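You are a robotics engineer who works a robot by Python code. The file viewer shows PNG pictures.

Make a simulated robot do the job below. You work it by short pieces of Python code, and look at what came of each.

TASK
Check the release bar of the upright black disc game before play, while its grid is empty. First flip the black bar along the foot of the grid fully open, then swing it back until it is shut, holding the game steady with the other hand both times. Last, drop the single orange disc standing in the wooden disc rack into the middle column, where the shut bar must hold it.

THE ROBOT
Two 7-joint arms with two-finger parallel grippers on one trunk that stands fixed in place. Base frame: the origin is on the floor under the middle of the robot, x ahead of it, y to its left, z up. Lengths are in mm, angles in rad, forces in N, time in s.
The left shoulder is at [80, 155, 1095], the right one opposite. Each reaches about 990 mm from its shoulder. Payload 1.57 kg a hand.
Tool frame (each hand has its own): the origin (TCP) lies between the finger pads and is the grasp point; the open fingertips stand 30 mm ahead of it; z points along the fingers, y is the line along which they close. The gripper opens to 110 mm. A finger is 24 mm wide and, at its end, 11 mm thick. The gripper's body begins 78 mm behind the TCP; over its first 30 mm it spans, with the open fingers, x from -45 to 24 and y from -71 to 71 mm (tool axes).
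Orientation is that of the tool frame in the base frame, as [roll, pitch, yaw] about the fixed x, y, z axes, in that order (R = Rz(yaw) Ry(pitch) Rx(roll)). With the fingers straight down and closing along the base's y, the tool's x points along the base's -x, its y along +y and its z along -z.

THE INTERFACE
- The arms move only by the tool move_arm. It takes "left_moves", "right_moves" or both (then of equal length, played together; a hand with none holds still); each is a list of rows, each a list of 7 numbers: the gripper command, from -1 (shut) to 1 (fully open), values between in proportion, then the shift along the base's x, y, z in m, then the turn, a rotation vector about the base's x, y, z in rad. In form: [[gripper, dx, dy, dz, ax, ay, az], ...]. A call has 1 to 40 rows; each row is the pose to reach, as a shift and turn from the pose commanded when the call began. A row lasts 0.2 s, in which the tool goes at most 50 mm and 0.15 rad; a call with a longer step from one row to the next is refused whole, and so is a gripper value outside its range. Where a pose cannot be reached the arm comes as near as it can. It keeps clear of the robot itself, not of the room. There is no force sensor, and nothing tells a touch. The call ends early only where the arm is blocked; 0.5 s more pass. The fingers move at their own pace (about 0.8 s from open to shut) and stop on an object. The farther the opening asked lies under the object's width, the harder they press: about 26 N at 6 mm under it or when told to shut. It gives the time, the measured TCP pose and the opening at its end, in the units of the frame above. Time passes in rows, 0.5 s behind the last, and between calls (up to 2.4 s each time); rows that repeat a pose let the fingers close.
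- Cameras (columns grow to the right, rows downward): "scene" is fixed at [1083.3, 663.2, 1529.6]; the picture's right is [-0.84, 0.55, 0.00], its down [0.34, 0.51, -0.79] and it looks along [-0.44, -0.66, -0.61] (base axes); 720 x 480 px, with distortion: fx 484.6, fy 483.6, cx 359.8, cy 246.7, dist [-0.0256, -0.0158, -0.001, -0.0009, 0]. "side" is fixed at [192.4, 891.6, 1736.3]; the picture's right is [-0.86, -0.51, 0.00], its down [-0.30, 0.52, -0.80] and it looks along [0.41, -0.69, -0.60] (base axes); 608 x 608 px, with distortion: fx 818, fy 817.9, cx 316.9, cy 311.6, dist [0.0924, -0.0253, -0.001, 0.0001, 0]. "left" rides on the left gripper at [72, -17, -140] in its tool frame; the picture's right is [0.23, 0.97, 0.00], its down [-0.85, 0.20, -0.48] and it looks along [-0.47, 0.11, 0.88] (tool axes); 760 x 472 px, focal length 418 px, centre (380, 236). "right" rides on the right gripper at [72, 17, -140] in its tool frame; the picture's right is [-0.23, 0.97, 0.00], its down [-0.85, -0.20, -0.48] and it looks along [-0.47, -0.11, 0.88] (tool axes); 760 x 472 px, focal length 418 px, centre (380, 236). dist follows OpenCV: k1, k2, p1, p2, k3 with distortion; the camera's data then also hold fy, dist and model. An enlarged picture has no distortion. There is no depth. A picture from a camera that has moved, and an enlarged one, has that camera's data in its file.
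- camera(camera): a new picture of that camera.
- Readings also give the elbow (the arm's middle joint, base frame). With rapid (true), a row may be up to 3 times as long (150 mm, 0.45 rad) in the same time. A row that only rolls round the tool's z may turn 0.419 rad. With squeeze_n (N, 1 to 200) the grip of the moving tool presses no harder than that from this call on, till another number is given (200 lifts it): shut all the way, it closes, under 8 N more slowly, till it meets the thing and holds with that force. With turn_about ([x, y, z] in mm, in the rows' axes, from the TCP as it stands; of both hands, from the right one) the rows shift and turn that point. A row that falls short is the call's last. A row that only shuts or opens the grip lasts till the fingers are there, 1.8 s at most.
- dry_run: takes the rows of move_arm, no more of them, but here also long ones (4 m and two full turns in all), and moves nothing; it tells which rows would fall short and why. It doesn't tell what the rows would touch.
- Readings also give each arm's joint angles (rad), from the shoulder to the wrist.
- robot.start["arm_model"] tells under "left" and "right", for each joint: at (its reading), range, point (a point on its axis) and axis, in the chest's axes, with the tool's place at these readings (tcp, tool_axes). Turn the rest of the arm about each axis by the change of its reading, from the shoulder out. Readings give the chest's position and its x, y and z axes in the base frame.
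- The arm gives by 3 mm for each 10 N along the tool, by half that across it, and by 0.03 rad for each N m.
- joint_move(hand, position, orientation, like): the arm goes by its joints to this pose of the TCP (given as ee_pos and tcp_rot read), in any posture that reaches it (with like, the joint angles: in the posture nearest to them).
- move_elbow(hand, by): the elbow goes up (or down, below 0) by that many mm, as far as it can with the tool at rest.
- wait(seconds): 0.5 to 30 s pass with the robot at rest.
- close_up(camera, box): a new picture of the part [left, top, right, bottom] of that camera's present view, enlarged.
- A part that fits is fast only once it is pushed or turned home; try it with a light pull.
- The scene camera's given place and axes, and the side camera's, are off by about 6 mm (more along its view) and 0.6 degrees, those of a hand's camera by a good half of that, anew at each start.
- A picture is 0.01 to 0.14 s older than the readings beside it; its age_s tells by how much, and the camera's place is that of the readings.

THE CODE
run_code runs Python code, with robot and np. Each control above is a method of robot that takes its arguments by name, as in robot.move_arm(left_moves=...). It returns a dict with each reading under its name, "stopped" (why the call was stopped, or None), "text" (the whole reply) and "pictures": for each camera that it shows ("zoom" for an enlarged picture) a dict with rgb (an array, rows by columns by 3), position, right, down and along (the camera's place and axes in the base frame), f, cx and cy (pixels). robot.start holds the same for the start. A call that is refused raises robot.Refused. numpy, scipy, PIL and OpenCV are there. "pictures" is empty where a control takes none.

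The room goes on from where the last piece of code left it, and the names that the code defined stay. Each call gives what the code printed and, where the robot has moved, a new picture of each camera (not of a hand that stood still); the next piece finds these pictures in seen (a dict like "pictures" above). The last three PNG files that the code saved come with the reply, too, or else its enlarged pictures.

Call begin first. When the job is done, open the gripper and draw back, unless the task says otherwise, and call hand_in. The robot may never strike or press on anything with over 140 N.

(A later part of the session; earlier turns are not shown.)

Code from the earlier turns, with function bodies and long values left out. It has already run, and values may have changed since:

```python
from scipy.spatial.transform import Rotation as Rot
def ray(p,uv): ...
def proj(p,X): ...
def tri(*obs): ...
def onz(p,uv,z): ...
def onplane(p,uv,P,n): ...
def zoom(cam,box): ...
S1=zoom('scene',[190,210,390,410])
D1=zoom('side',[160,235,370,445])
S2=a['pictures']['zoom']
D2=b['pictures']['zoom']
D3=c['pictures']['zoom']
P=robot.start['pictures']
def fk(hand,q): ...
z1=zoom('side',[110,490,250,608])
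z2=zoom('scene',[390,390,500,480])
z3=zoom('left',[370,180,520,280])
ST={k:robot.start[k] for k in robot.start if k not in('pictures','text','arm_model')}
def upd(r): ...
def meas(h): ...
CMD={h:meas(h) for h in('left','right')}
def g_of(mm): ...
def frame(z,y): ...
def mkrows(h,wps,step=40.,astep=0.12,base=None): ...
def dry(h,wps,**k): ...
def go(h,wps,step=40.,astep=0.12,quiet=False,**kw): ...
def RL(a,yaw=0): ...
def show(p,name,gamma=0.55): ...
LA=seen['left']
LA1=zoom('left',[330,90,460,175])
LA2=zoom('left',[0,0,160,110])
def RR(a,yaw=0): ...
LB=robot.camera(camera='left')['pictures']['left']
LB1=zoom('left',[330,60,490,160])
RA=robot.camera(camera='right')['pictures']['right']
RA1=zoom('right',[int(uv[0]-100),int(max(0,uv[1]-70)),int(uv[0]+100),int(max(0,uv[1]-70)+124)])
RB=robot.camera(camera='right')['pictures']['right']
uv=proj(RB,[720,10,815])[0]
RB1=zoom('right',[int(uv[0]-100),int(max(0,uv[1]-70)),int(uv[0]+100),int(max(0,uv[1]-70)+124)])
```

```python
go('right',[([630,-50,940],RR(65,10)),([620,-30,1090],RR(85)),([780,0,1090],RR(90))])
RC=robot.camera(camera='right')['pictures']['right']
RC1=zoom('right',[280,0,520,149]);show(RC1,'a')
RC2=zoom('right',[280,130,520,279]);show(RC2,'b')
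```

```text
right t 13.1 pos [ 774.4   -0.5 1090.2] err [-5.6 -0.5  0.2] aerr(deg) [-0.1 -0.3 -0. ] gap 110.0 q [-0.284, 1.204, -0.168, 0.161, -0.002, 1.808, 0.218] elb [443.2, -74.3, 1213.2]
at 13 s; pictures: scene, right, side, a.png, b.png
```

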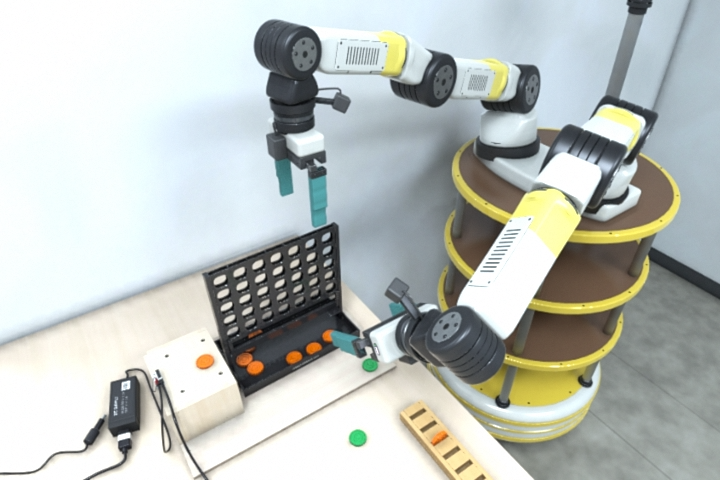

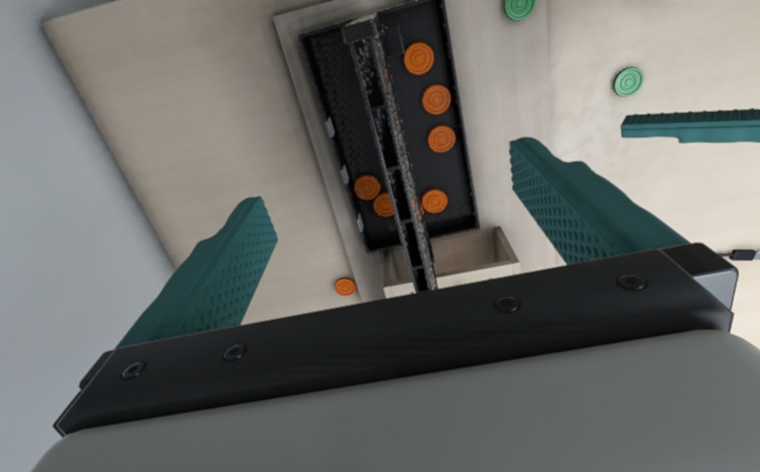

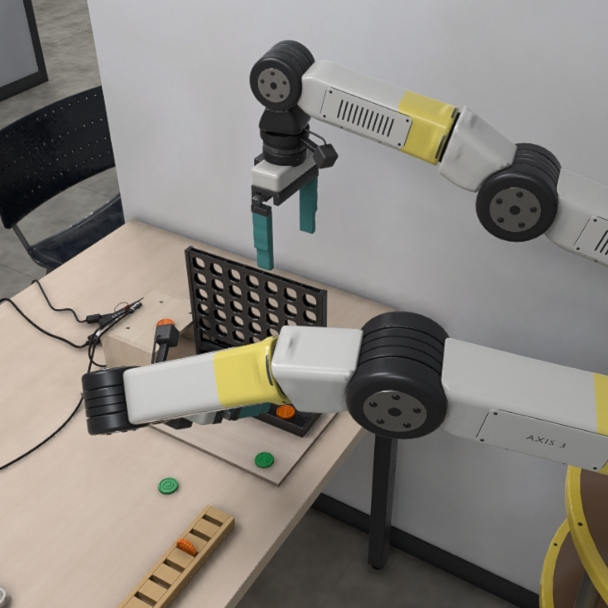

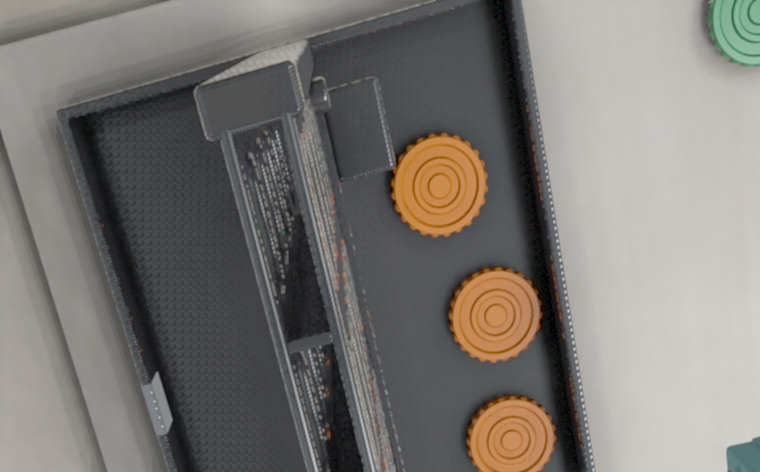

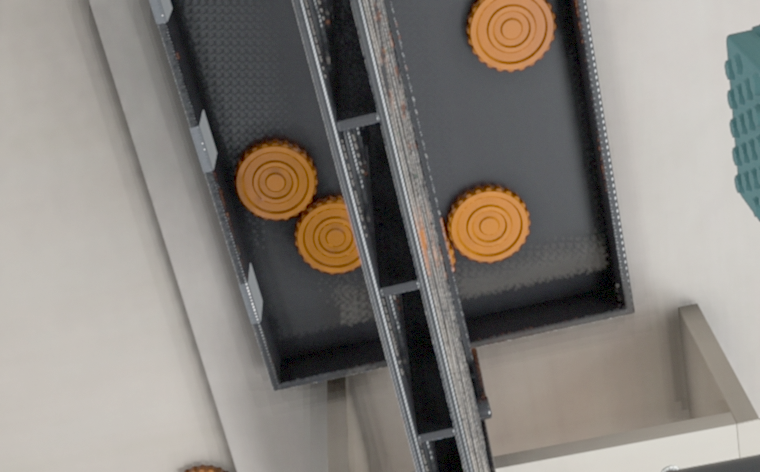

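```python
from scipy.optimize import least_squares
CMD['right']=meas('right')
V={'S0':('scene',P['scene']),'D0':('side',P['side']),'L0':('left',P['left']),'R0':('right',P['right']),'S1':('scene',S1),'S2':('scene',S2),'D1':('side',D1),'D2':('side',D2),'D3':('side',D3),
'LA':('left',LA),'LA1':('left',LA1),'LA2':('left',LA2),'LB':('left',LB),'LB1':('left',LB1),'RA':('right',RA),'RA1':('right',RA1),'RB':('right',RB),'RB1':('right',RB1),'RC':('right',RC),'RC1':('right',RC1),'RC2':('right',RC2),'Dz':('side',z1),'Sz':('scene',z2),'Lz':('left',z3)}
OBS={
'o1':dict(S1=(456,299),D1=(363,509),S2=(361,381),D2=(119,505),LA=(341,200),LB=(371,157),RB1=(560,74),RC1=(440,186)),
'o2':dict(S1=(417,330),D1=(289,493),LA=(278,199),LB=(317,155),LB1=(196,455),RB1=(657,180),RC1=(496,315)),
'o3':dict(S1=(371,352),D1=(228,466),LB=(266,143),RB1=(686,279),RC1=(511,440)),
'o4':dict(S1=(278,377),D1=(148,406),D3=(273,457),LA=(123,143),LB=(183,106),RB1=(663,427),RC2=(489,226)),
'g1':dict(S1=(552,370),D0=(264,459),L0=(318,205),R0=(586,145),LB=(385,276),RA=(589,138),RB=(582,35)),
'g2':dict(S0=(358,437),Dz=(250,29),Lz=(26,399),R0=(654,188),RB=(720,74),RC=(628,81)),
'tab_of':dict(S2=(368,243),D2=(203,356),LA1=(236,376),LB1=(321,270),RB1=(510,212),RC1=(395,168)),
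'tab_on':dict(S2=(436,211),D2=(300,396),LA1=(422,410),LB1=(459,298),RA1=(449,215),RB1=(471,142),RC1=(377,78)),
'tab_if':dict(S2=(339,212),D2=(241,314),LA1=(243,275),LB1=(326,200),RB1=(430,243),RC1=(341,180)),
'knob':dict(S2=(407,83),D2=(336,215),LA1=(520,112),LB1=(540,66),RC1=(329,101)),
'knobf':dict(LA2=(117,108),D3=(175,115),RC2=(491,414)),
'tray_nf':dict(RA1=(664,73),S2=(565,342),S1=(527,288),D1=(414,561),LA=(407,240),LB=(429,190),RB=(467,70)),
'tray_ff':dict(RC2=(633,311),S1=(250,432),D1=(42,410),LA=(18,173),LB=(101,126)),
'tray_nb':dict(RC1=(59,110),D2=(562,245),RA=(342,123),RB=(274,148)),
'post_nf':dict(RC1=(291,60),D1=(470,173),S1=(477,38)),
'post_nb':dict(RC1=(195,90),D1=(484,161),S1=(467,29)),
'board':dict(S1=(614,374),D0=(279,483),L0=(339,184),R0=(602,112),LB=(437,321),RA=(645,94)),
}
CN=['scene','side','left','right']
def corr(p,c):
    q=dict(p);A=np.c_[p['right'],p['down'],p['along']]
    q['position']=np.array(p['position'])+A@c[:3]
    A2=A@Rot.from_rotvec(c[3:]).as_matrix()
    q['right'],q['down'],q['along']=A2[:,0],A2[:,1],A2[:,2];return q
def BA():
    global CAL,PT
    names=list(OBS)
    X0=np.array([tri(*[(V[v][1],uv) for v,uv in OBS[n].items()])[0] for n in names])
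    def res(x,det=False):
        C={c:x[6*i:6*i+6] for i,c in enumerate(CN)};X=x[24:].reshape(-1,3);out=[]
        VV={v:corr(p,C[c]) for v,(c,p) in V.items()}
        for n,Xi in zip(names,X):
            for v,uv in OBS[n].items():
                p=VV[v];d=np.linalg.norm(Xi-p['position'])/p['f']
                e=(proj(p,Xi)[0]-uv)*d
                out+=list(e/np.hypot(0.5,1.0*d))
                if det and np.linalg.norm(e)>1.5: print('  res',n,v,e)
        for c in CN:
            s=(5,.009) if c in('scene','side') else (2.5,.005)
            out+=list(C[c][:3]/s[0])+list(C[c][3:]/s[1])
        return np.array(out)
    r=least_squares(res,np.r_[np.zeros(24),X0.ravel()],x_scale=np.r_[[1,1,1,.002,.002,.002]*4,np.ones(X0.size)],loss='soft_l1')
    res(r.x,True)
    CAL={c:r.x[6*i:6*i+6] for i,c in enumerate(CN)};PT=dict(zip(names,r.x[24:].reshape(-1,3)))
    for c in CN: print(c,CAL[c][:3],np.degrees(CAL[c][3:]).round(2).tolist())
    for n in names: print(n,PT[n])
BA()
def C(cam,p): return corr(p,CAL[cam])
```

```text
res o2 LA [ 1.5 -0. ]
  res o2 LB1 [-47.8  -0.6]
  res o4 LA [ 1.9 -0.9]
  res g1 L0 [2.3 1.2]
  res g1 R0 [0.2 1.6]
  res g2 S0 [-1.9 -0.2]
  res g2 R0 [1.4 3.5]
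  res knobf RC2 [-0.3 -1.7]
  res tray_nf LA [1.2 1.6]
  res tray_nf LB [0.9 1.4]
  res tray_ff LA [ 1.4 -0.9]
  res tray_ff LB [-1.8  1.6]
  res board S1 [-0.3 -2.3]
scene [0.1 0.2 0.5] [-0.0, -0.48, 0.26]
side [-0.1  1.3  1.7] [-0.04, -0.28, -0.6]
left [-2.8  1.1 14.2] [0.03, -0.31, -0.19]
right [-1.6  2.6  0.8] [0.06, -0.17, -0.38]
o1 [760.5  40.7 754.5]
o2 [805.6  52.1 755. ]
o3 [850.5  50.6 754.3]
o4 [927.3  30.4 752.7]
g1 [731.5 148.3 750.8]
g2 [836.3 263.2 741.2]
tab_of [747.1  26.1 794.4]
tab_on [722.5  25.6 794.8]
tab_if [747.5   9.6 794.2]
knob [722.2  11.2 835.9]
knobf [959.9  16.8 833.7]
tray_nf [706.7  72.6 768.4]
tray_ff [969.2  79.8 767.9]
tray_nb [710.3 -73.2 769.5]
post_nf [708.7   8.  999.6]
post_nb [709.2  -7.7 998.4]
board [686.5 174.6 745.2]
at 13 s; pictures: none, as the robot has not moved
```

```python
OBS['o1']['LB1']=OBS['o2'].pop('LB1')
BA()
```

```text
res o4 LA [ 1.9 -1. ]
  res g1 L0 [2.3 1.2]
  res g1 R0 [0.3 1.5]
  res g2 S0 [-1.9 -0.2]
  res g2 R0 [1.5 3.5]
  res knob RC1 [-0.2 -1.5]
  res knobf RC2 [-0.3 -1.7]
  res tray_nf LA [1.2 1.6]
  res tray_nf LB [0.9 1.3]
  res tray_ff LA [ 1.4 -1. ]
  res tray_ff LB [-1.8  1.5]
  res board S1 [-0.2 -2.2]
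scene [-0.   0.3  0.3] [0.01, -0.48, 0.26]
side [-0.1  1.2  1.6] [-0.04, -0.28, -0.6]
left [-2.9  0.9 14. ] [-0.0, -0.31, -0.19]
right [-1.6  2.7  0.8] [0.05, -0.17, -0.38]
o1 [760.5  40.6 754.7]
o2 [806.1  51.8 754.9]
o3 [850.7  50.5 754.4]
o4 [927.4  30.3 752.8]
g1 [731.6 148.3 750.9]
g2 [836.5 263.1 741.3]
tab_of [747.1  26.  794.4]
tab_on [722.6  25.5 794.9]
tab_if [747.7   9.5 794.3]
knob [722.2  11.1 835.9]
knobf [960.   16.7 833.8]
tray_nf [706.7  72.6 768.5]
tray_ff [969.3  79.7 768. ]
tray_nb [710.5 -73.3 769.5]
post_nf [708.8   8.  999.7]
post_nb [709.3  -7.8 998.5]
board [686.6 174.5 745.3]
at 13 s; pictures: none, as the robot has not moved
```

```python
LF=zoom('left',[200,100,560,324]);RF=zoom('right',[200,100,560,324])
show(LF,'a',0.7);show(RF,'b',0.7)
for h in('left','right'):
    p,R=meas(h);q=LF if h=='left' else RF
    for cal in(q,C(h,q)):
        print(h,[proj(cal,p+R@np.array([x,y,30]))[0] for y in(-55,55) for x in(12,-12)])
```

```text
left [array([117.9,  96.4]), array([107.8, 206.2]), array([644.8, 212. ]), array([605.4, 308.4])]
left [array([116.8,  73.9]), array([105.9, 193.9]), array([686.9, 201.9]), array([641.7, 306.3])]
right [array([112.6, 208.3]), array([151.9, 304.2]), array([635.1,  92.8]), array([645.5, 201.9])]
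right [array([122.7, 194.3]), array([161. , 291.5]), array([648.7,  80.7]), array([657.8, 191.1])]
at 13 s; pictures: a.png, b.png
```

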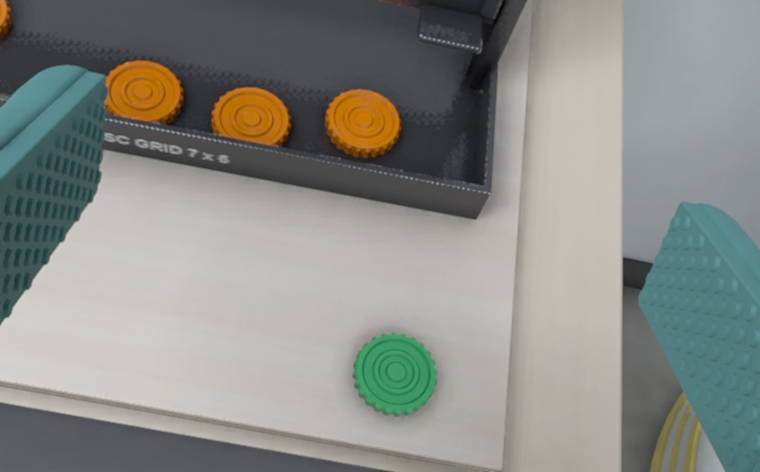

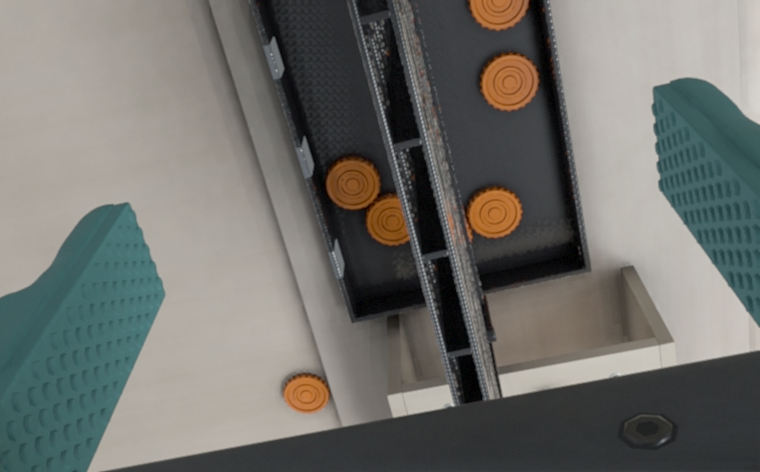

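```python
def toolview(h,p):
    pos,R=meas(h);q=dict(p);q['position']=R.T@(p['position']-pos)
    for k in('right','down','along'): q[k]=R.T@p[k]
    return q
TV={'LF':('left',toolview('left',LF)),'RF':('right',toolview('right',RF)),'L':('left',toolview('left',LB)),'R':('right',toolview('right',RC))}
for k,(c,p) in TV.items(): print(k,p['position'],(p['along']*100))
# (view, feature, sign of y, pixel)
TO=[('LF','tp',-1,(105,75)),('LF','tm',-1,(99,185)),('LF','tp',1,(681,203)),('LF','tm',1,(640,302)),
('RF','tp',-1,(129,203)),('RF','tm',-1,(164,293)),('RF','tp',1,(654,87)),('RF','tm',1,(660,190)),
('L','s1',-1,(86,313)),('L','s2',-1,(249,340)),('L','s2',1,(595,397)),('L','s1',1,(721,418)),
('R','s1',-1,(133,370)),('R','s2',-1,(234,352)),('R','s2',1,(508,304)),('R','s1',1,(631,282))]
def BA(verbose=True):
    global CAL,PT
    names=list(OBS)
    X0=np.array([tri(*[(V[v][1],uv) for v,uv in OBS[n].items()])[0] for n in names])
    T0=np.array([11,55,30, 24,50,-85, 24,27,-85.])
    def res(x,det=False):
        Cc={c:x[6*i:6*i+6] for i,c in enumerate(CN)};T=x[24:33].reshape(3,3);X=x[33:].reshape(-1,3);out=[]
        VV={v:corr(p,Cc[c]) for v,(c,p) in {**V,**TV}.items()}
        for n,Xi in zip(names,X):
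            for v,uv in OBS[n].items():
                p=VV[v];d=np.linalg.norm(Xi-p['position'])/p['f']
                e=(proj(p,Xi)[0]-uv)*d
                out+=list(e/np.hypot(0.6,1.0*d))
                if det and np.linalg.norm(e)>1.8: print('  res',n,v,e)
        F={'tp':T[0],'tm':T[0]*[-1,1,1],'s1':T[1],'s2':T[2]}
        for v,n,s,uv in TO:
            p=VV[v];Xi=F[n]*[1,s,1];d=np.linalg.norm(Xi-p['position'])/p['f'];e=(proj(p,Xi)[0]-uv)*d
            out+=list(e/0.4)
            if det and np.linalg.norm(e)>0.8: print('  tres',n,v,e)
        out+=[(T[0,1]-55)/0.7,(T[0,2]-30)/1.,(T[0,0]-11)/1.5]
        for c in CN:
            s=([5,5,12],.009) if c in('scene','side') else ([3,3,9],.006)
            out+=list(Cc[c][:3]/s[0])+list(Cc[c][3:]/s[1])
        return np.array(out)
    r=least_squares(res,np.r_[np.zeros(24),T0,X0.ravel()],x_scale=np.r_[[1,1,1,.002,.002,.002]*4,np.ones(9+X0.size)],loss='soft_l1')
    res(r.x,True)
    CAL={c:r.x[6*i:6*i+6] for i,c in enumerate(CN)};PT=dict(zip(names,r.x[33:].reshape(-1,3)))
    print(r.x[24:33])
    for c in CN: print(c,CAL[c][:3],np.degrees(CAL[c][3:]).round(2).tolist())
    for n in names: print(n,PT[n])
BA()
```

```text
LF [  72.3  -16.8 -140. ] [-46.6  11.2  87.8]
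RF [  72.    17.  -141.8] [-46.6 -10.8  87.8]
L [  73.1  -16.  -139.2] [-46.8  11.3  87.6]
R [  72.    17.  -141.8] [-46.6 -10.8  87.8]
  res o4 LA [ 1.9 -0.9]
  res g2 R0 [0.7 2.6]
  res tray_ff LB [-2.   1.5]
  res board S1 [-0.3 -2. ]
  tres tp LF [ 0.9 -0. ]
[ 11.1  55.2  30.   24.4  43.8 -86.8  24.2  24.2 -86.6]
scene [-0.5 -0.   1.4] [-0.01, -0.42, 0.28]
side [0.5 1.1 0.9] [-0.07, -0.26, -0.5]
left [-2.   1.8 14.5] [0.09, -0.32, -0.1]
right [-3.2  2.   0.4] [0.08, -0.04, -0.22]
o1 [759.5  40.6 754.4]
o2 [805.2  51.7 754.5]
o3 [849.8  50.5 754.1]
o4 [926.4  30.2 752.6]
g1 [730.9 148.2 750.6]
g2 [835.7 263.4 741.5]
tab_of [746.2  25.8 793.9]
tab_on [721.6  25.3 794.3]
tab_if [746.6   9.3 793.8]
knob [721.2  11.  835.5]
knobf [959.2  16.3 833.4]
tray_nf [706.   72.2 768. ]
tray_ff [968.4  79.6 768. ]
tray_nb [709.4 -73.4 768.8]
post_nf [707.8   7.4 999. ]
post_nb [708.3  -8.4 997.7]
board [686.1 174.8 745.1]
at 13 s; pictures: none, as the robot has not moved
```

```python
def nominal(h,p):
    q=dict(p);s=-1 if h=='left' else 1
    q['position']=np.array([72,17*s,-140.])
    return q
TV={k:(c,nominal(c,p)) for k,(c,p) in TV.items()}
BA()
for p,uvs in[(RC1,[(290,348),(330,338),(230,133),(282,119)]),(RC2,[(338,126),(378,117),(382,291),(418,284),(419,438),(453,432)])]:
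    for uv in uvs: print(uv,onz(C('right',p),uv,997))
YAW=1.45
go('right',[([751,0.6,1075],RR(90,YAW),g_of(45)),([751,0.6,1040],RR(90,YAW))],step=25)
RD=robot.camera(camera='right')['pictures']['right']
RD1=zoom('right',[260,60,520,222]);show(RD1,'a')
```

```text
res o4 LA [ 1.6 -0.9]
  res g1 L0 [1.7 0.8]
  res g2 R0 [1.5 3. ]
  res knobf RC2 [-0.3 -2.5]
  res tray_nf LA [1.1 1.6]
  res tray_ff LB [-2.2  1.4]
  res board S1 [-0.3 -2.2]
[ 11.1  55.   30.3  22.9  44.5 -85.5  22.8  24.6 -85.4]
scene [-0.9 -0.1  2.7] [-0.0, -0.39, 0.25]
side [-0.7  0.6  2.8] [-0.08, -0.2, -0.53]
left [-1.2  0.9 15.7] [0.03, -0.42, -0.14]
right [-2.7  3.3 -0.4] [0.23, -0.15, -0.22]
o1 [759.2  40.5 754.8]
o2 [804.8  51.6 755. ]
o3 [849.4  50.3 754.5]
o4 [926.   29.9 752.8]
g1 [730.7 148.1 751.2]
g2 [835.2 263.1 742.2]
tab_of [745.9  25.8 794.3]
tab_on [721.4  25.3 794.8]
tab_if [746.4   9.3 794.1]
knob [721.1  10.9 835.6]
knobf [958.3  16.1 833.5]
tray_nf [705.9  72.2 768.5]
tray_ff [967.9  79.2 768.1]
tray_nb [709.  -73.6 769.3]
post_nf [707.9   7.4 999.1]
post_nb [708.4  -8.4 997.8]
board [685.9 174.4 745.8]
(290, 348) [751.   -3.2 997. ]
(330, 338) [750.9   4.  997. ]
(230, 133) [715.6  -4.7 997. ]
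(282, 119) [715.5   4.  997. ]
(338, 126) [786.8  -2.6 997. ]
(378, 117) [786.7   5.1 997. ]
(382, 291) [822.5  -1.5 997. ]
(418, 284) [822.6   5.8 997. ]
(419, 438) [858.5  -0.9 997. ]
(453, 432) [858.6   6.4 997. ]
right t 14.6 pos [ 748.3   -0.5 1038.2] err [-2.7 -1.1 -1.8] aerr(deg) [ 0.  -0.1 -0.3] gap 45.4 q [-0.333, 0.937, -0.168, 0.859, -0.019, 1.382, 0.213] elb [402.5, -83.9, 1310.9]
at 15 s; pictures: scene, right, side, a.png
```

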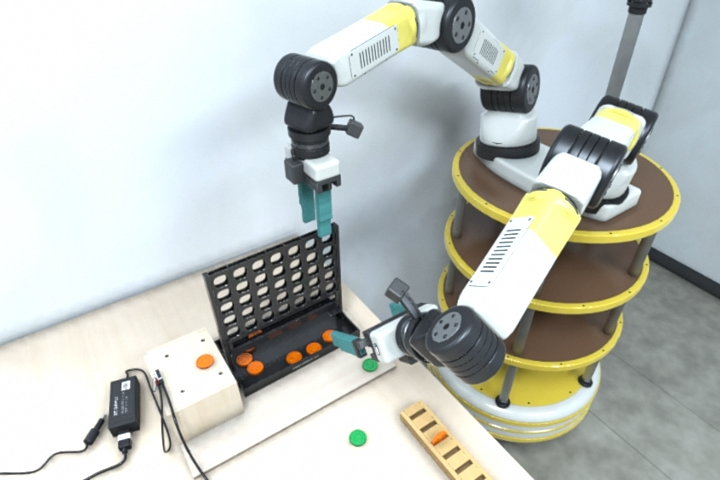

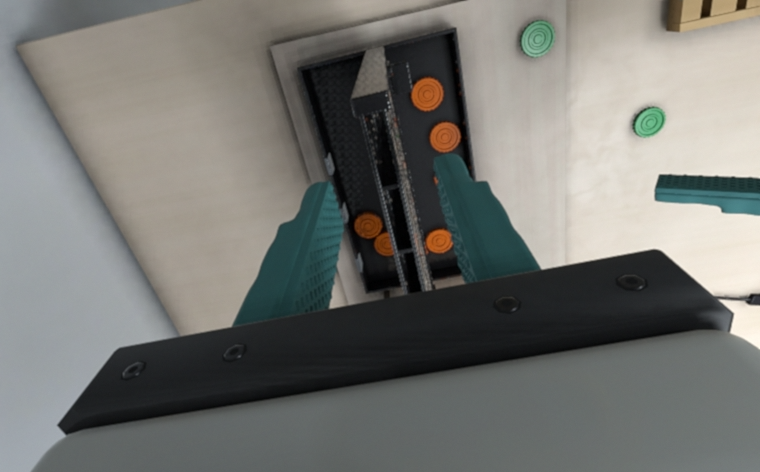

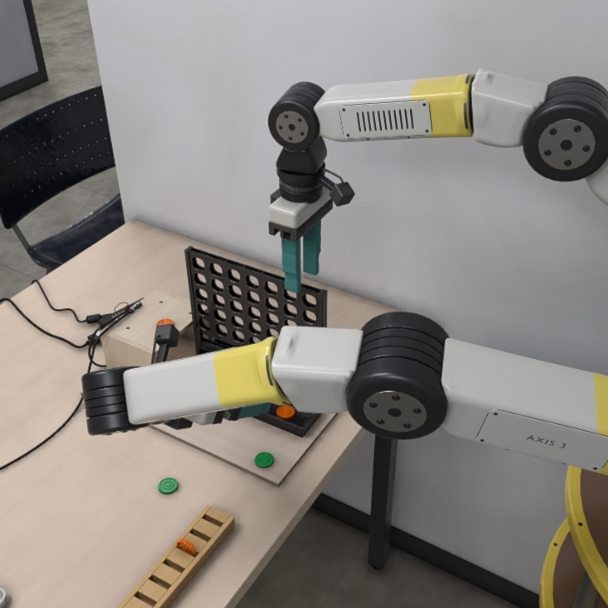

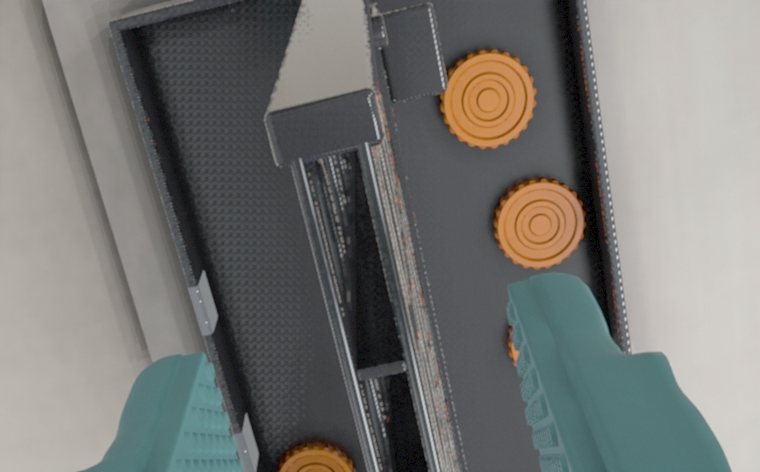

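```python
for uv in[(358,375),(405,367),(266,115),(373,90),(382,140),(277,166)]: print(uv,onz(C('right',RD1),uv,998.5))
print(tri((C('right',RD1),(381,371)),(C('right',RC1),(310,343))))
print(tri((C('right',RD1),(373,90)),(C('right',RC1),(291,60))))
print(onz(C('right',RD1),(488,99),754.8))
CMD['right']=(meas('right')[0],CMD['right'][1])
go('right',[([751,0.3,1030],RR(90,YAW)),([751,0.3,987],None)],step=15)
RE=robot.camera(camera='right')['pictures']['right']
RE1=zoom('right',[260,60,520,222]);show(RE1,'a')
```

```text
(358, 375) [750.7  -3.3 998.5]
(405, 367) [750.9   4.4 998.5]
(266, 115) [708.5  -8.3 998.5]
(373, 90) [708.2   7.6 998.5]
(382, 140) [715.3   7.5 998.5]
(277, 166) [715.9  -8.4 998.5]
(array([750.5,   0.5, 999.4]), [0.0, 0.0])
(array([ 707.5,    7.6, 1002.9]), [0.1, 0.1])
[758.5  40.9 754.8]
right t 15.9 pos [750.7  -0.1 987.9] err [-0.3 -0.4  0.9] aerr(deg) [ 0.  -0.1 -0.3] gap 45.4 q [-0.326, 0.976, -0.164, 0.932, -0.019, 1.272, 0.215] elb [410.1, -82.6, 1297.9]
at 16 s; pictures: scene, right, side, a.png
```

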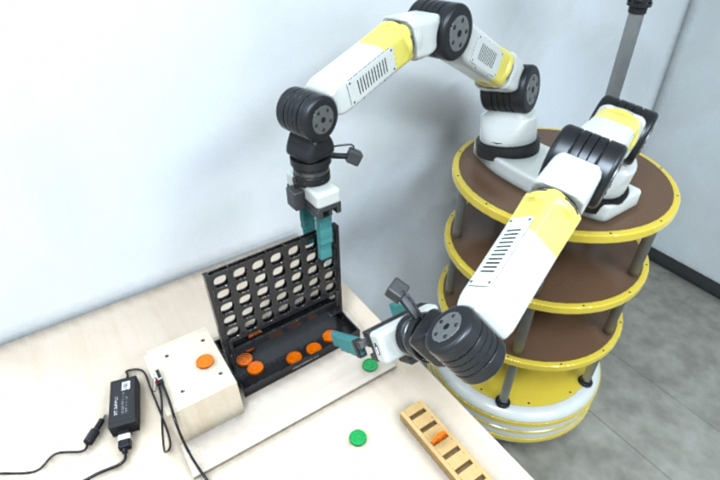

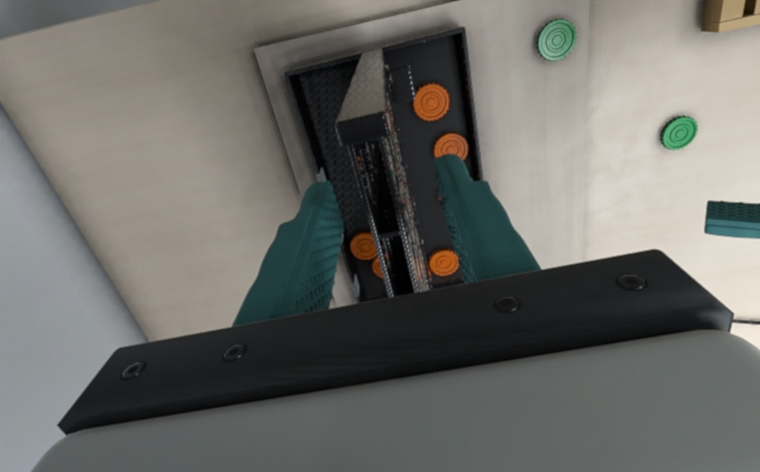

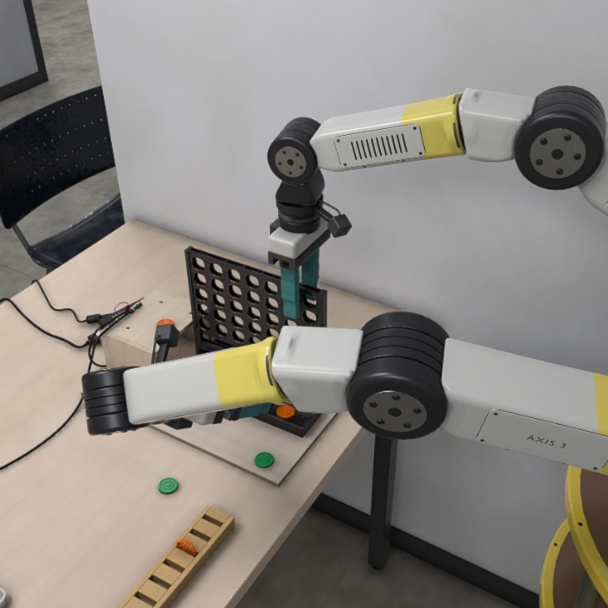

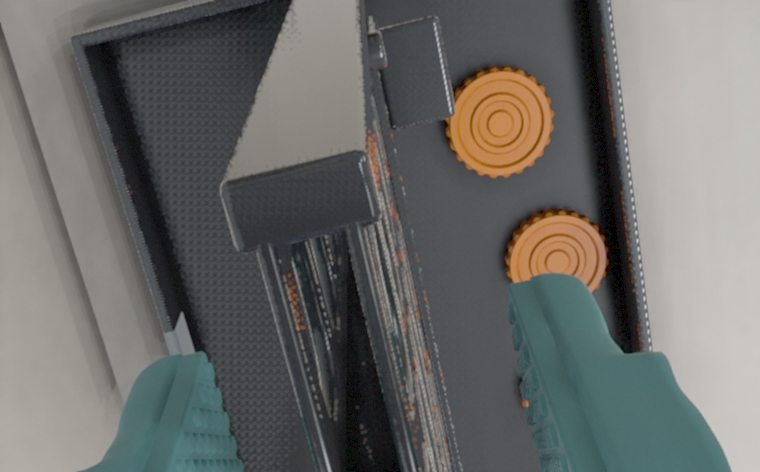

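```python
for uv in[(222,185),(363,153),(378,220),(238,252)]: print(uv,onz(C('right',RE1),uv,1000))
go('right',[(None,None,g_of(22))]*3)
go('right',[(None,None,g_of(x)) for x in(18,15,12,9,6,3,3,3)])
RG=robot.camera(camera='right')['pictures']['right']
RG1=zoom('right',[260,60,520,222]);show(RG1,'a')
```

```text
(222, 185) [ 707.    -8.5 1000. ]
(363, 153) [ 706.8    6.8 1000. ]
(378, 220) [ 714.    7. 1000.]
(238, 252) [ 714.4   -8.6 1000. ]
right t 17.1 pos [749.7   1.4 987.6] err [-1.3  1.1  0.6] aerr(deg) [ 0.   0.1 -0.3] gap 22.1 q [-0.326, 0.977, -0.164, 0.927, -0.019, 1.276, 0.215] elb [409.7, -81.3, 1296.2]
right t 20.8 pos [749.4   0.1 988.3] err [-1.6 -0.2  1.3] aerr(deg) [-0.   0.3 -0.3] gap 12.2 q [-0.326, 0.977, -0.164, 0.927, -0.019, 1.279, 0.213] elb [409.7, -81.3, 1296.2]
at 21 s; pictures: scene, right, side, a.png
```

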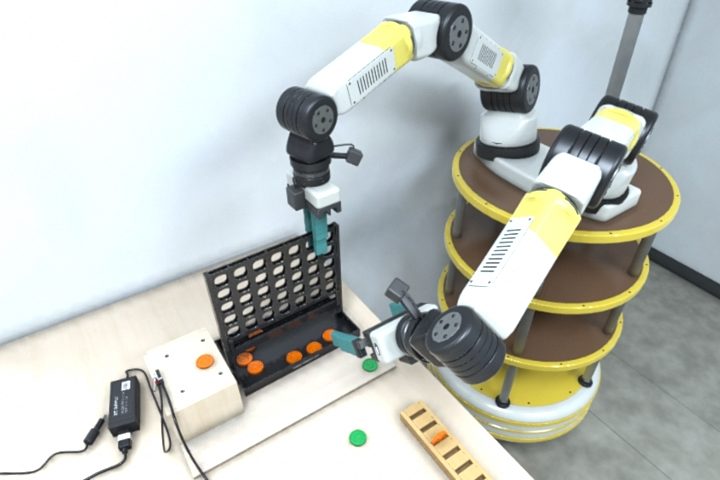

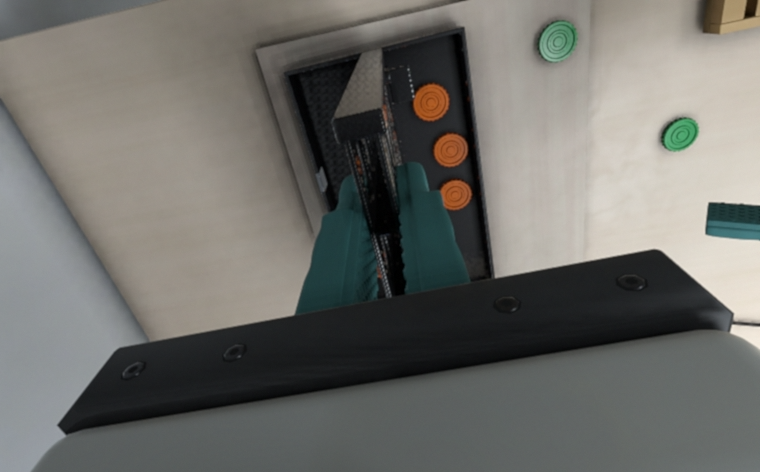

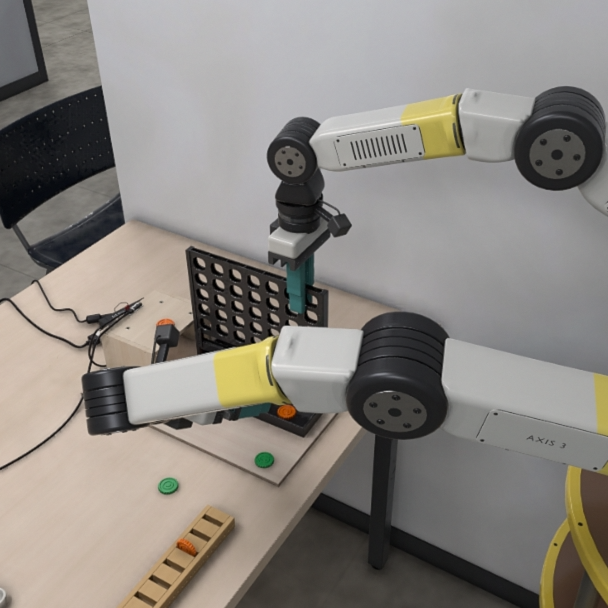

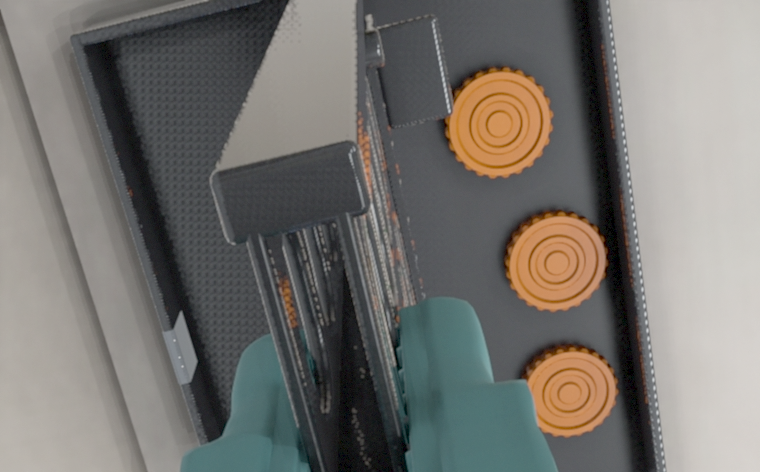

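```python
KT=np.array([0,0,24.])
def KP(K,a):
    R=RL(a,YAW);return (np.array(K,float)-R@KT,R)
wps=[KP([733,110,860],25)+(g_of(45),),KP([733,55,805],20)]
dry('left',wps)
go('left',wps,step=25)
LC=robot.camera(camera='left')['pictures']['left']
LC1=zoom('left',[280,60,500,197]);show(LC1,'a')
RG1=zoom('right',[340,40,540,164]);show(RG1,'b')
```

```text
5 every row is in reach
left t 23.0 pos [732.7  76.7 814.7] err [ 0.3 -0.8  1.5] aerr(deg) [0.2 0.  0.1] gap 44.6 q [0.337, 1.353, 0.143, 0.998, 0.908, 1.314, 0.817] elb [450.0, 284.6, 1123.4]
at 23 s; pictures: scene, left, side, a.png, b.png
```

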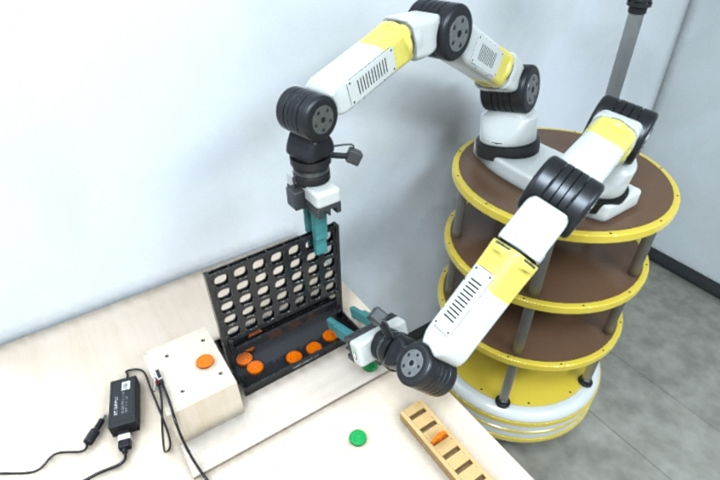

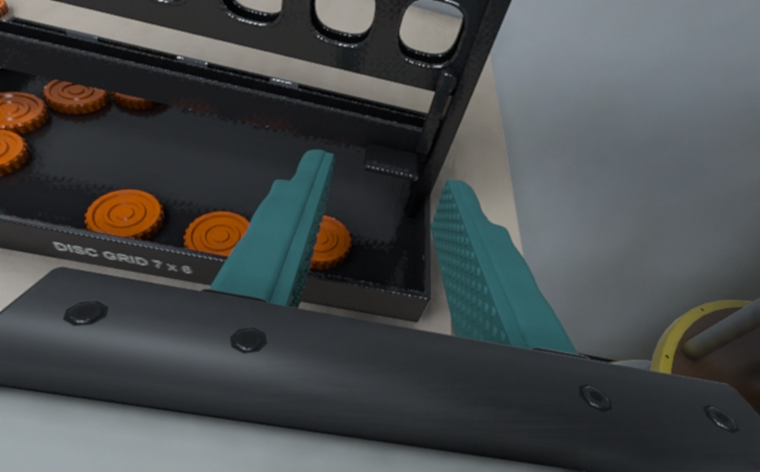

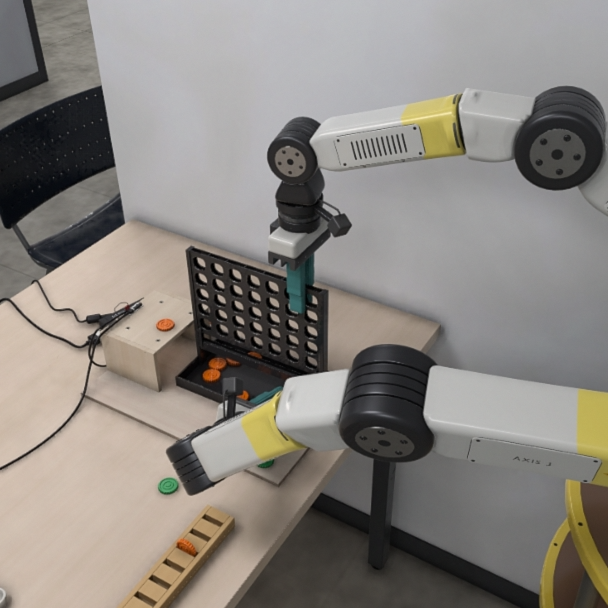

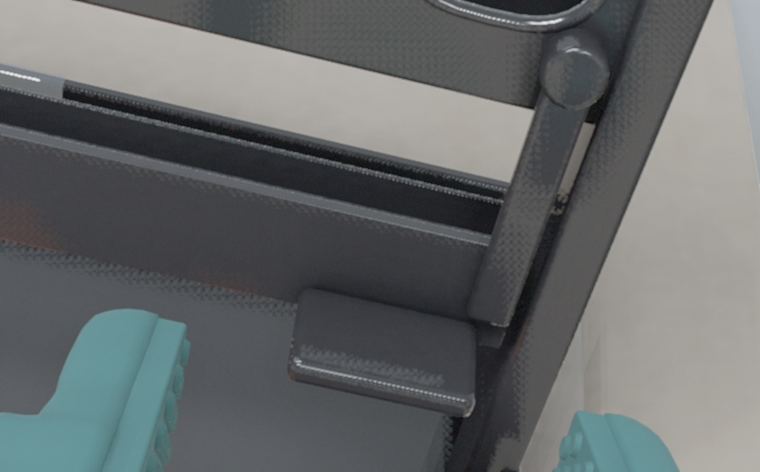

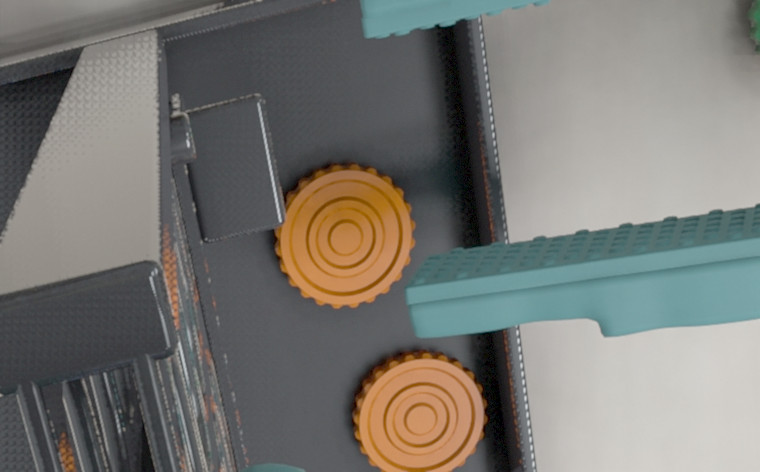

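```python
l=C('left',LC1);r_=C('right',RG1)
for n,u,v in[('tab_of',(294,360),(284,221)),('tab_on',(473,399),(261,96)),('tab_if',(302,289),(203,241)),('knob',(574,75),(192,136)),('tip far top',(187,324),(407,289))]:
    print(n,*tri((l,u),(r_,v)))
p,R=meas('left');print('tip model',p+R@np.array([11,-22.3,30]))
```

```text
tab_of [743.3  24.8 793.8] [0.1, 0.1]
tab_on [718.8  24.2 794.1] [0.0, 0.0]
tab_if [744.2   7.7 792.7] [0.2, 0.2]
knob [718.2   9.8 834.2] [0.1, 0.1]
tip far top [756.9  45.7 812.4] [0.5, 0.5]
tip model [755.8  45.3 814.7]
at 23 s; pictures: none, as the robot has not moved
```

```python
go('left',[KP([730,36,797],20)+(g_of(36),),KP([730.4,22,792.3],20)],step=10)
LD=robot.camera(camera='left')['pictures']['left']
LD1=zoom('left',[290,100,490,224]);show(LD1,'a')
RG1=zoom('right',[340,30,500,130]);show(RG1,'b')
```

```text
left t 24.3 pos [728.8  44.5 801.8] err [-1.  -0.   1.3] aerr(deg) [0.2 0.  0.1] gap 35.7 q [0.305, 1.368, 0.161, 1.031, 0.925, 1.255, 0.796] elb [454.2, 270.2, 1117.4]
at 24 s; pictures: scene, left, side, a.png, b.png
```

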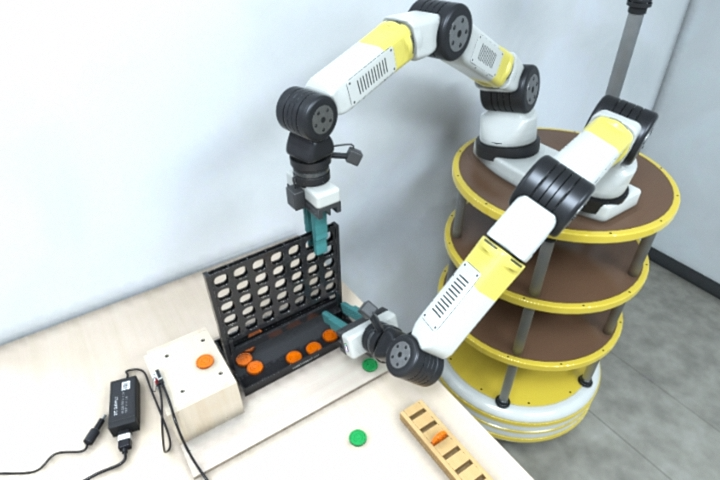

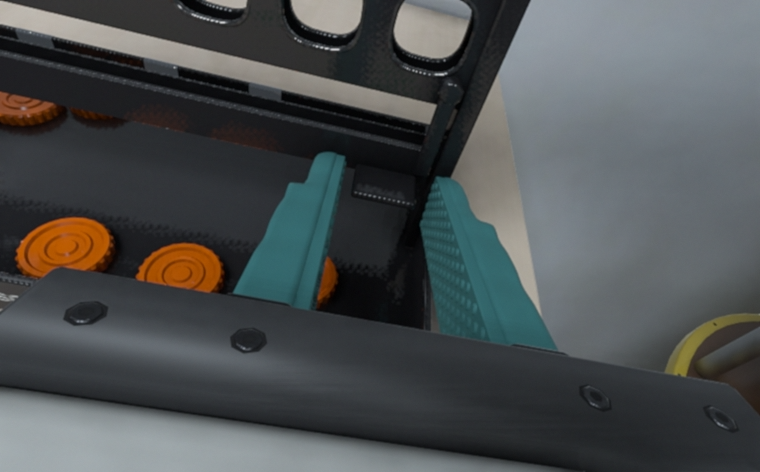

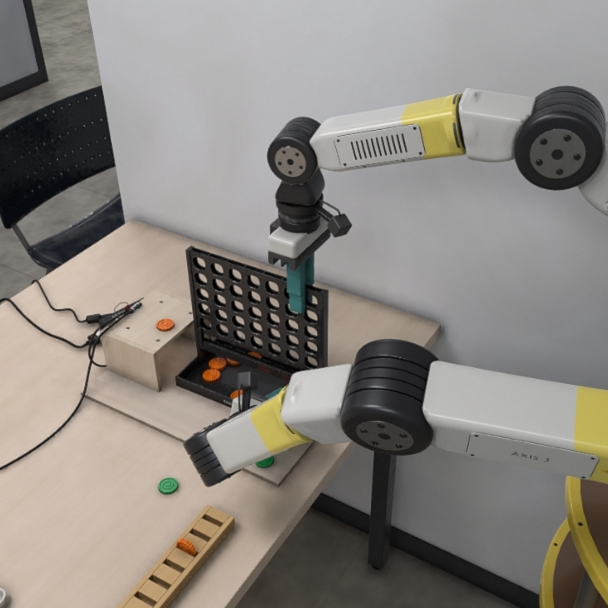

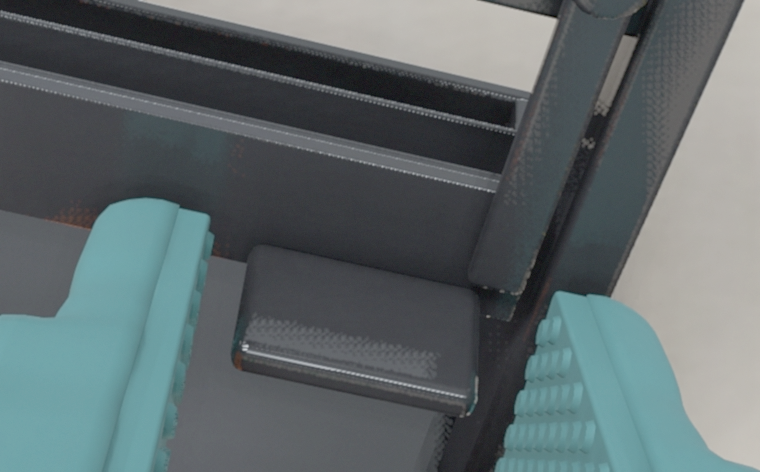

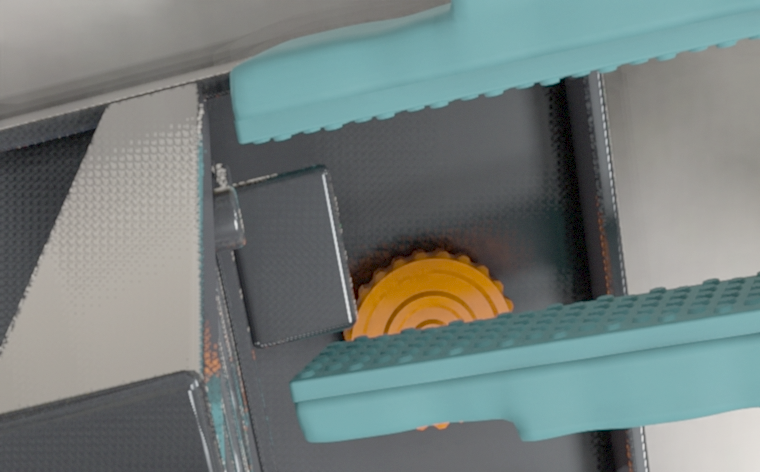

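```python
l=C('left',LD1);r_=C('right',RG1);p,R=meas('left');Q={}
for n,u,v in[('tab_of',(240,347),(356,320)),('tab_on',(476,394),(326,168)),('tab_if',(251,244),(254,345)),('tip far top',(210,215),(292,383)),('tip near top',(557,292),(241,141))]:
    X,e=tri((l,u),(r_,v));Q[n]=X;print(n,X,e,'tool',R.T@(X-p))
```

```text
tab_of [743.1  25.3 797.4] [0.7, 0.7] tool [  2.6 -13.8  19.9]
tab_on [719.1  24.6 798. ] [0.8, 0.8] tool [ 3.2 10.2 19.8]
tab_if [744.1   8.2 796.3] [0.4, 0.4] tool [  7.5 -14.4  36.3]
tip far top [749.3  13.3 803.1] [1.0, 1.0] tool [ 12.1 -19.7  29.4]
tip near top [712.3  12.2 803. ] [0.6, 0.6] tool [12.1 17.3 29.5]
at 24 s; pictures: none, as the robot has not moved
```

```python
go('left',[KP([731,20.5,793.2],20)],step=10)
go('left',[(None,None,-1)]*3,squeeze_n=12)
def look(n1='a',n2='b'):
    global l1,r1
    l1=zoom('left',[270,40,530,202]);show(l1,n1)
    r1=zoom('right',[330,20,550,157]);show(r1,n2)
look()
```

```text
left t 24.8 pos [731.2  43.  803.1] err [ 0.8 -0.   1.7] aerr(deg) [0.1 0.  0.2] gap 35.7 q [0.302, 1.367, 0.162, 1.03, 0.927, 1.253, 0.799] elb [454.8, 270.0, 1117.9]
left t 26.6 pos [730.9  43.  802.8] err [ 0.5 -0.   1.4] aerr(deg) [ 0.3 -0.   0.1] gap 26.1 q [0.302, 1.365, 0.161, 1.033, 0.925, 1.251, 0.799] elb [456.0, 270.6, 1119.7]
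at 27 s; pictures: scene, left, side, a.png, b.png
```

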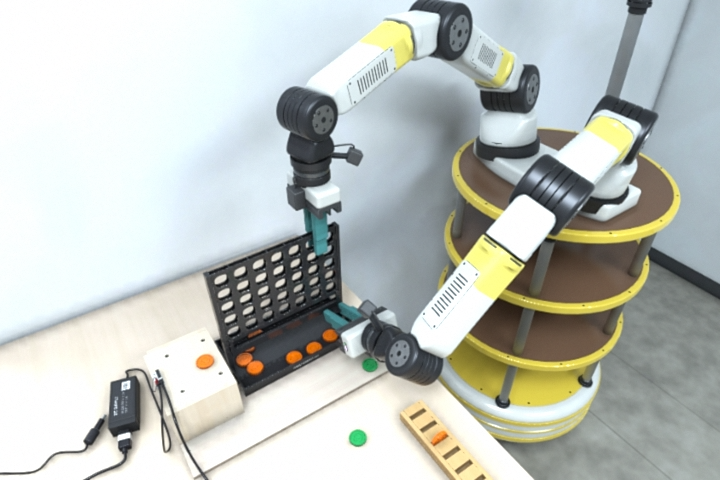

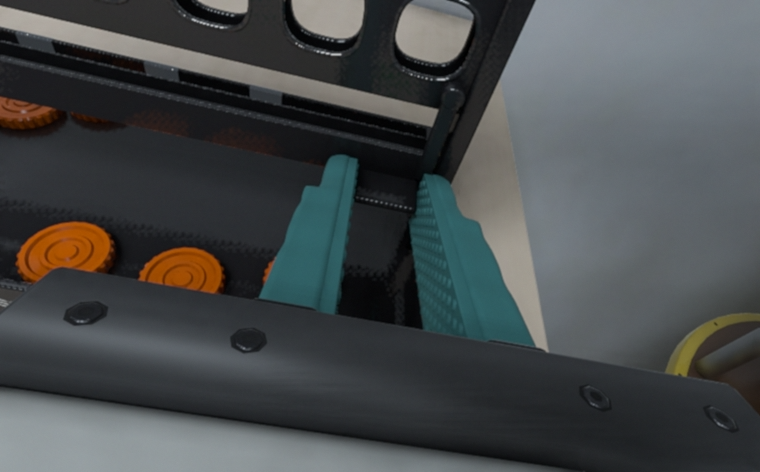

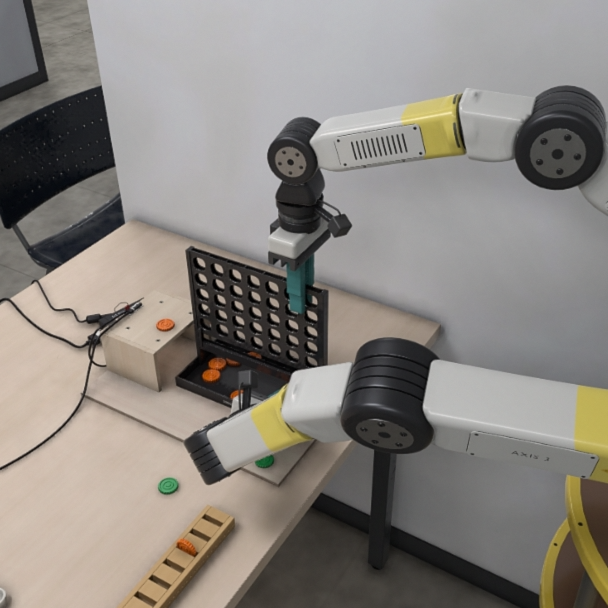

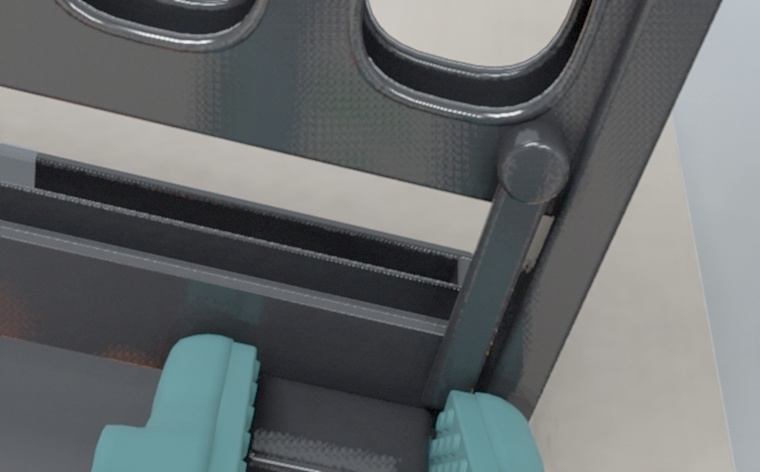

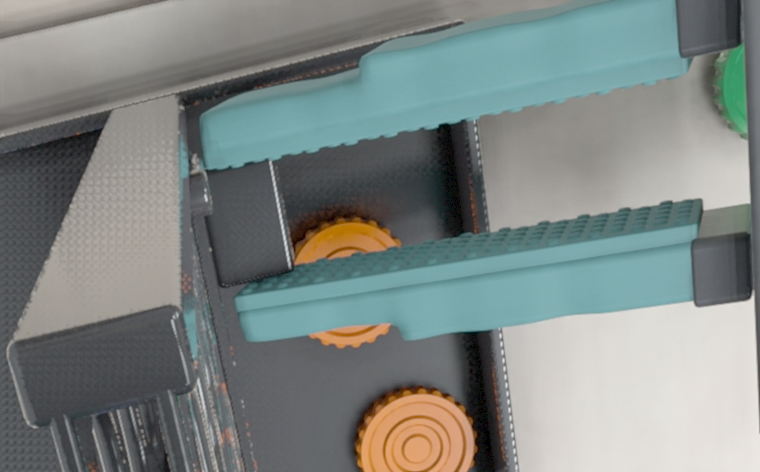

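```python
H=np.array([731.3,8.0,835.6]);K0=np.array([731,20.5,793.2])
AX=np.array([np.cos(np.radians(YAW)),np.sin(np.radians(YAW)),0])
def tilt(th): return min(20+th*0.28,46)
def arc(th,a=None):
    K=H+Rot.from_rotvec(AX*np.radians(th)).as_matrix()@(K0-H)
    return KP(K,tilt(th) if a is None else a)
go('left',[arc(t) for t in np.arange(2,18.1,2)])
print(ST['right_ee_pos'],ST['right_tcp_rot'],ST['right_finger_gap'])
look()
```

```text
left t 28.7 pos [729.2  54.9 810.8] err [-0.9  0.2  1.5] aerr(deg) [ 0.5  0.2 -0.1] gap 26.1 q [0.283, 1.299, 0.122, 1.084, 0.895, 1.21, 0.824] elb [452.4, 267.0, 1149.2]
[749.3, -0.1, 988.8] [3.14, -0.003, -3.115] 12.2
at 29 s; pictures: scene, left, side, a.png, b.png
```

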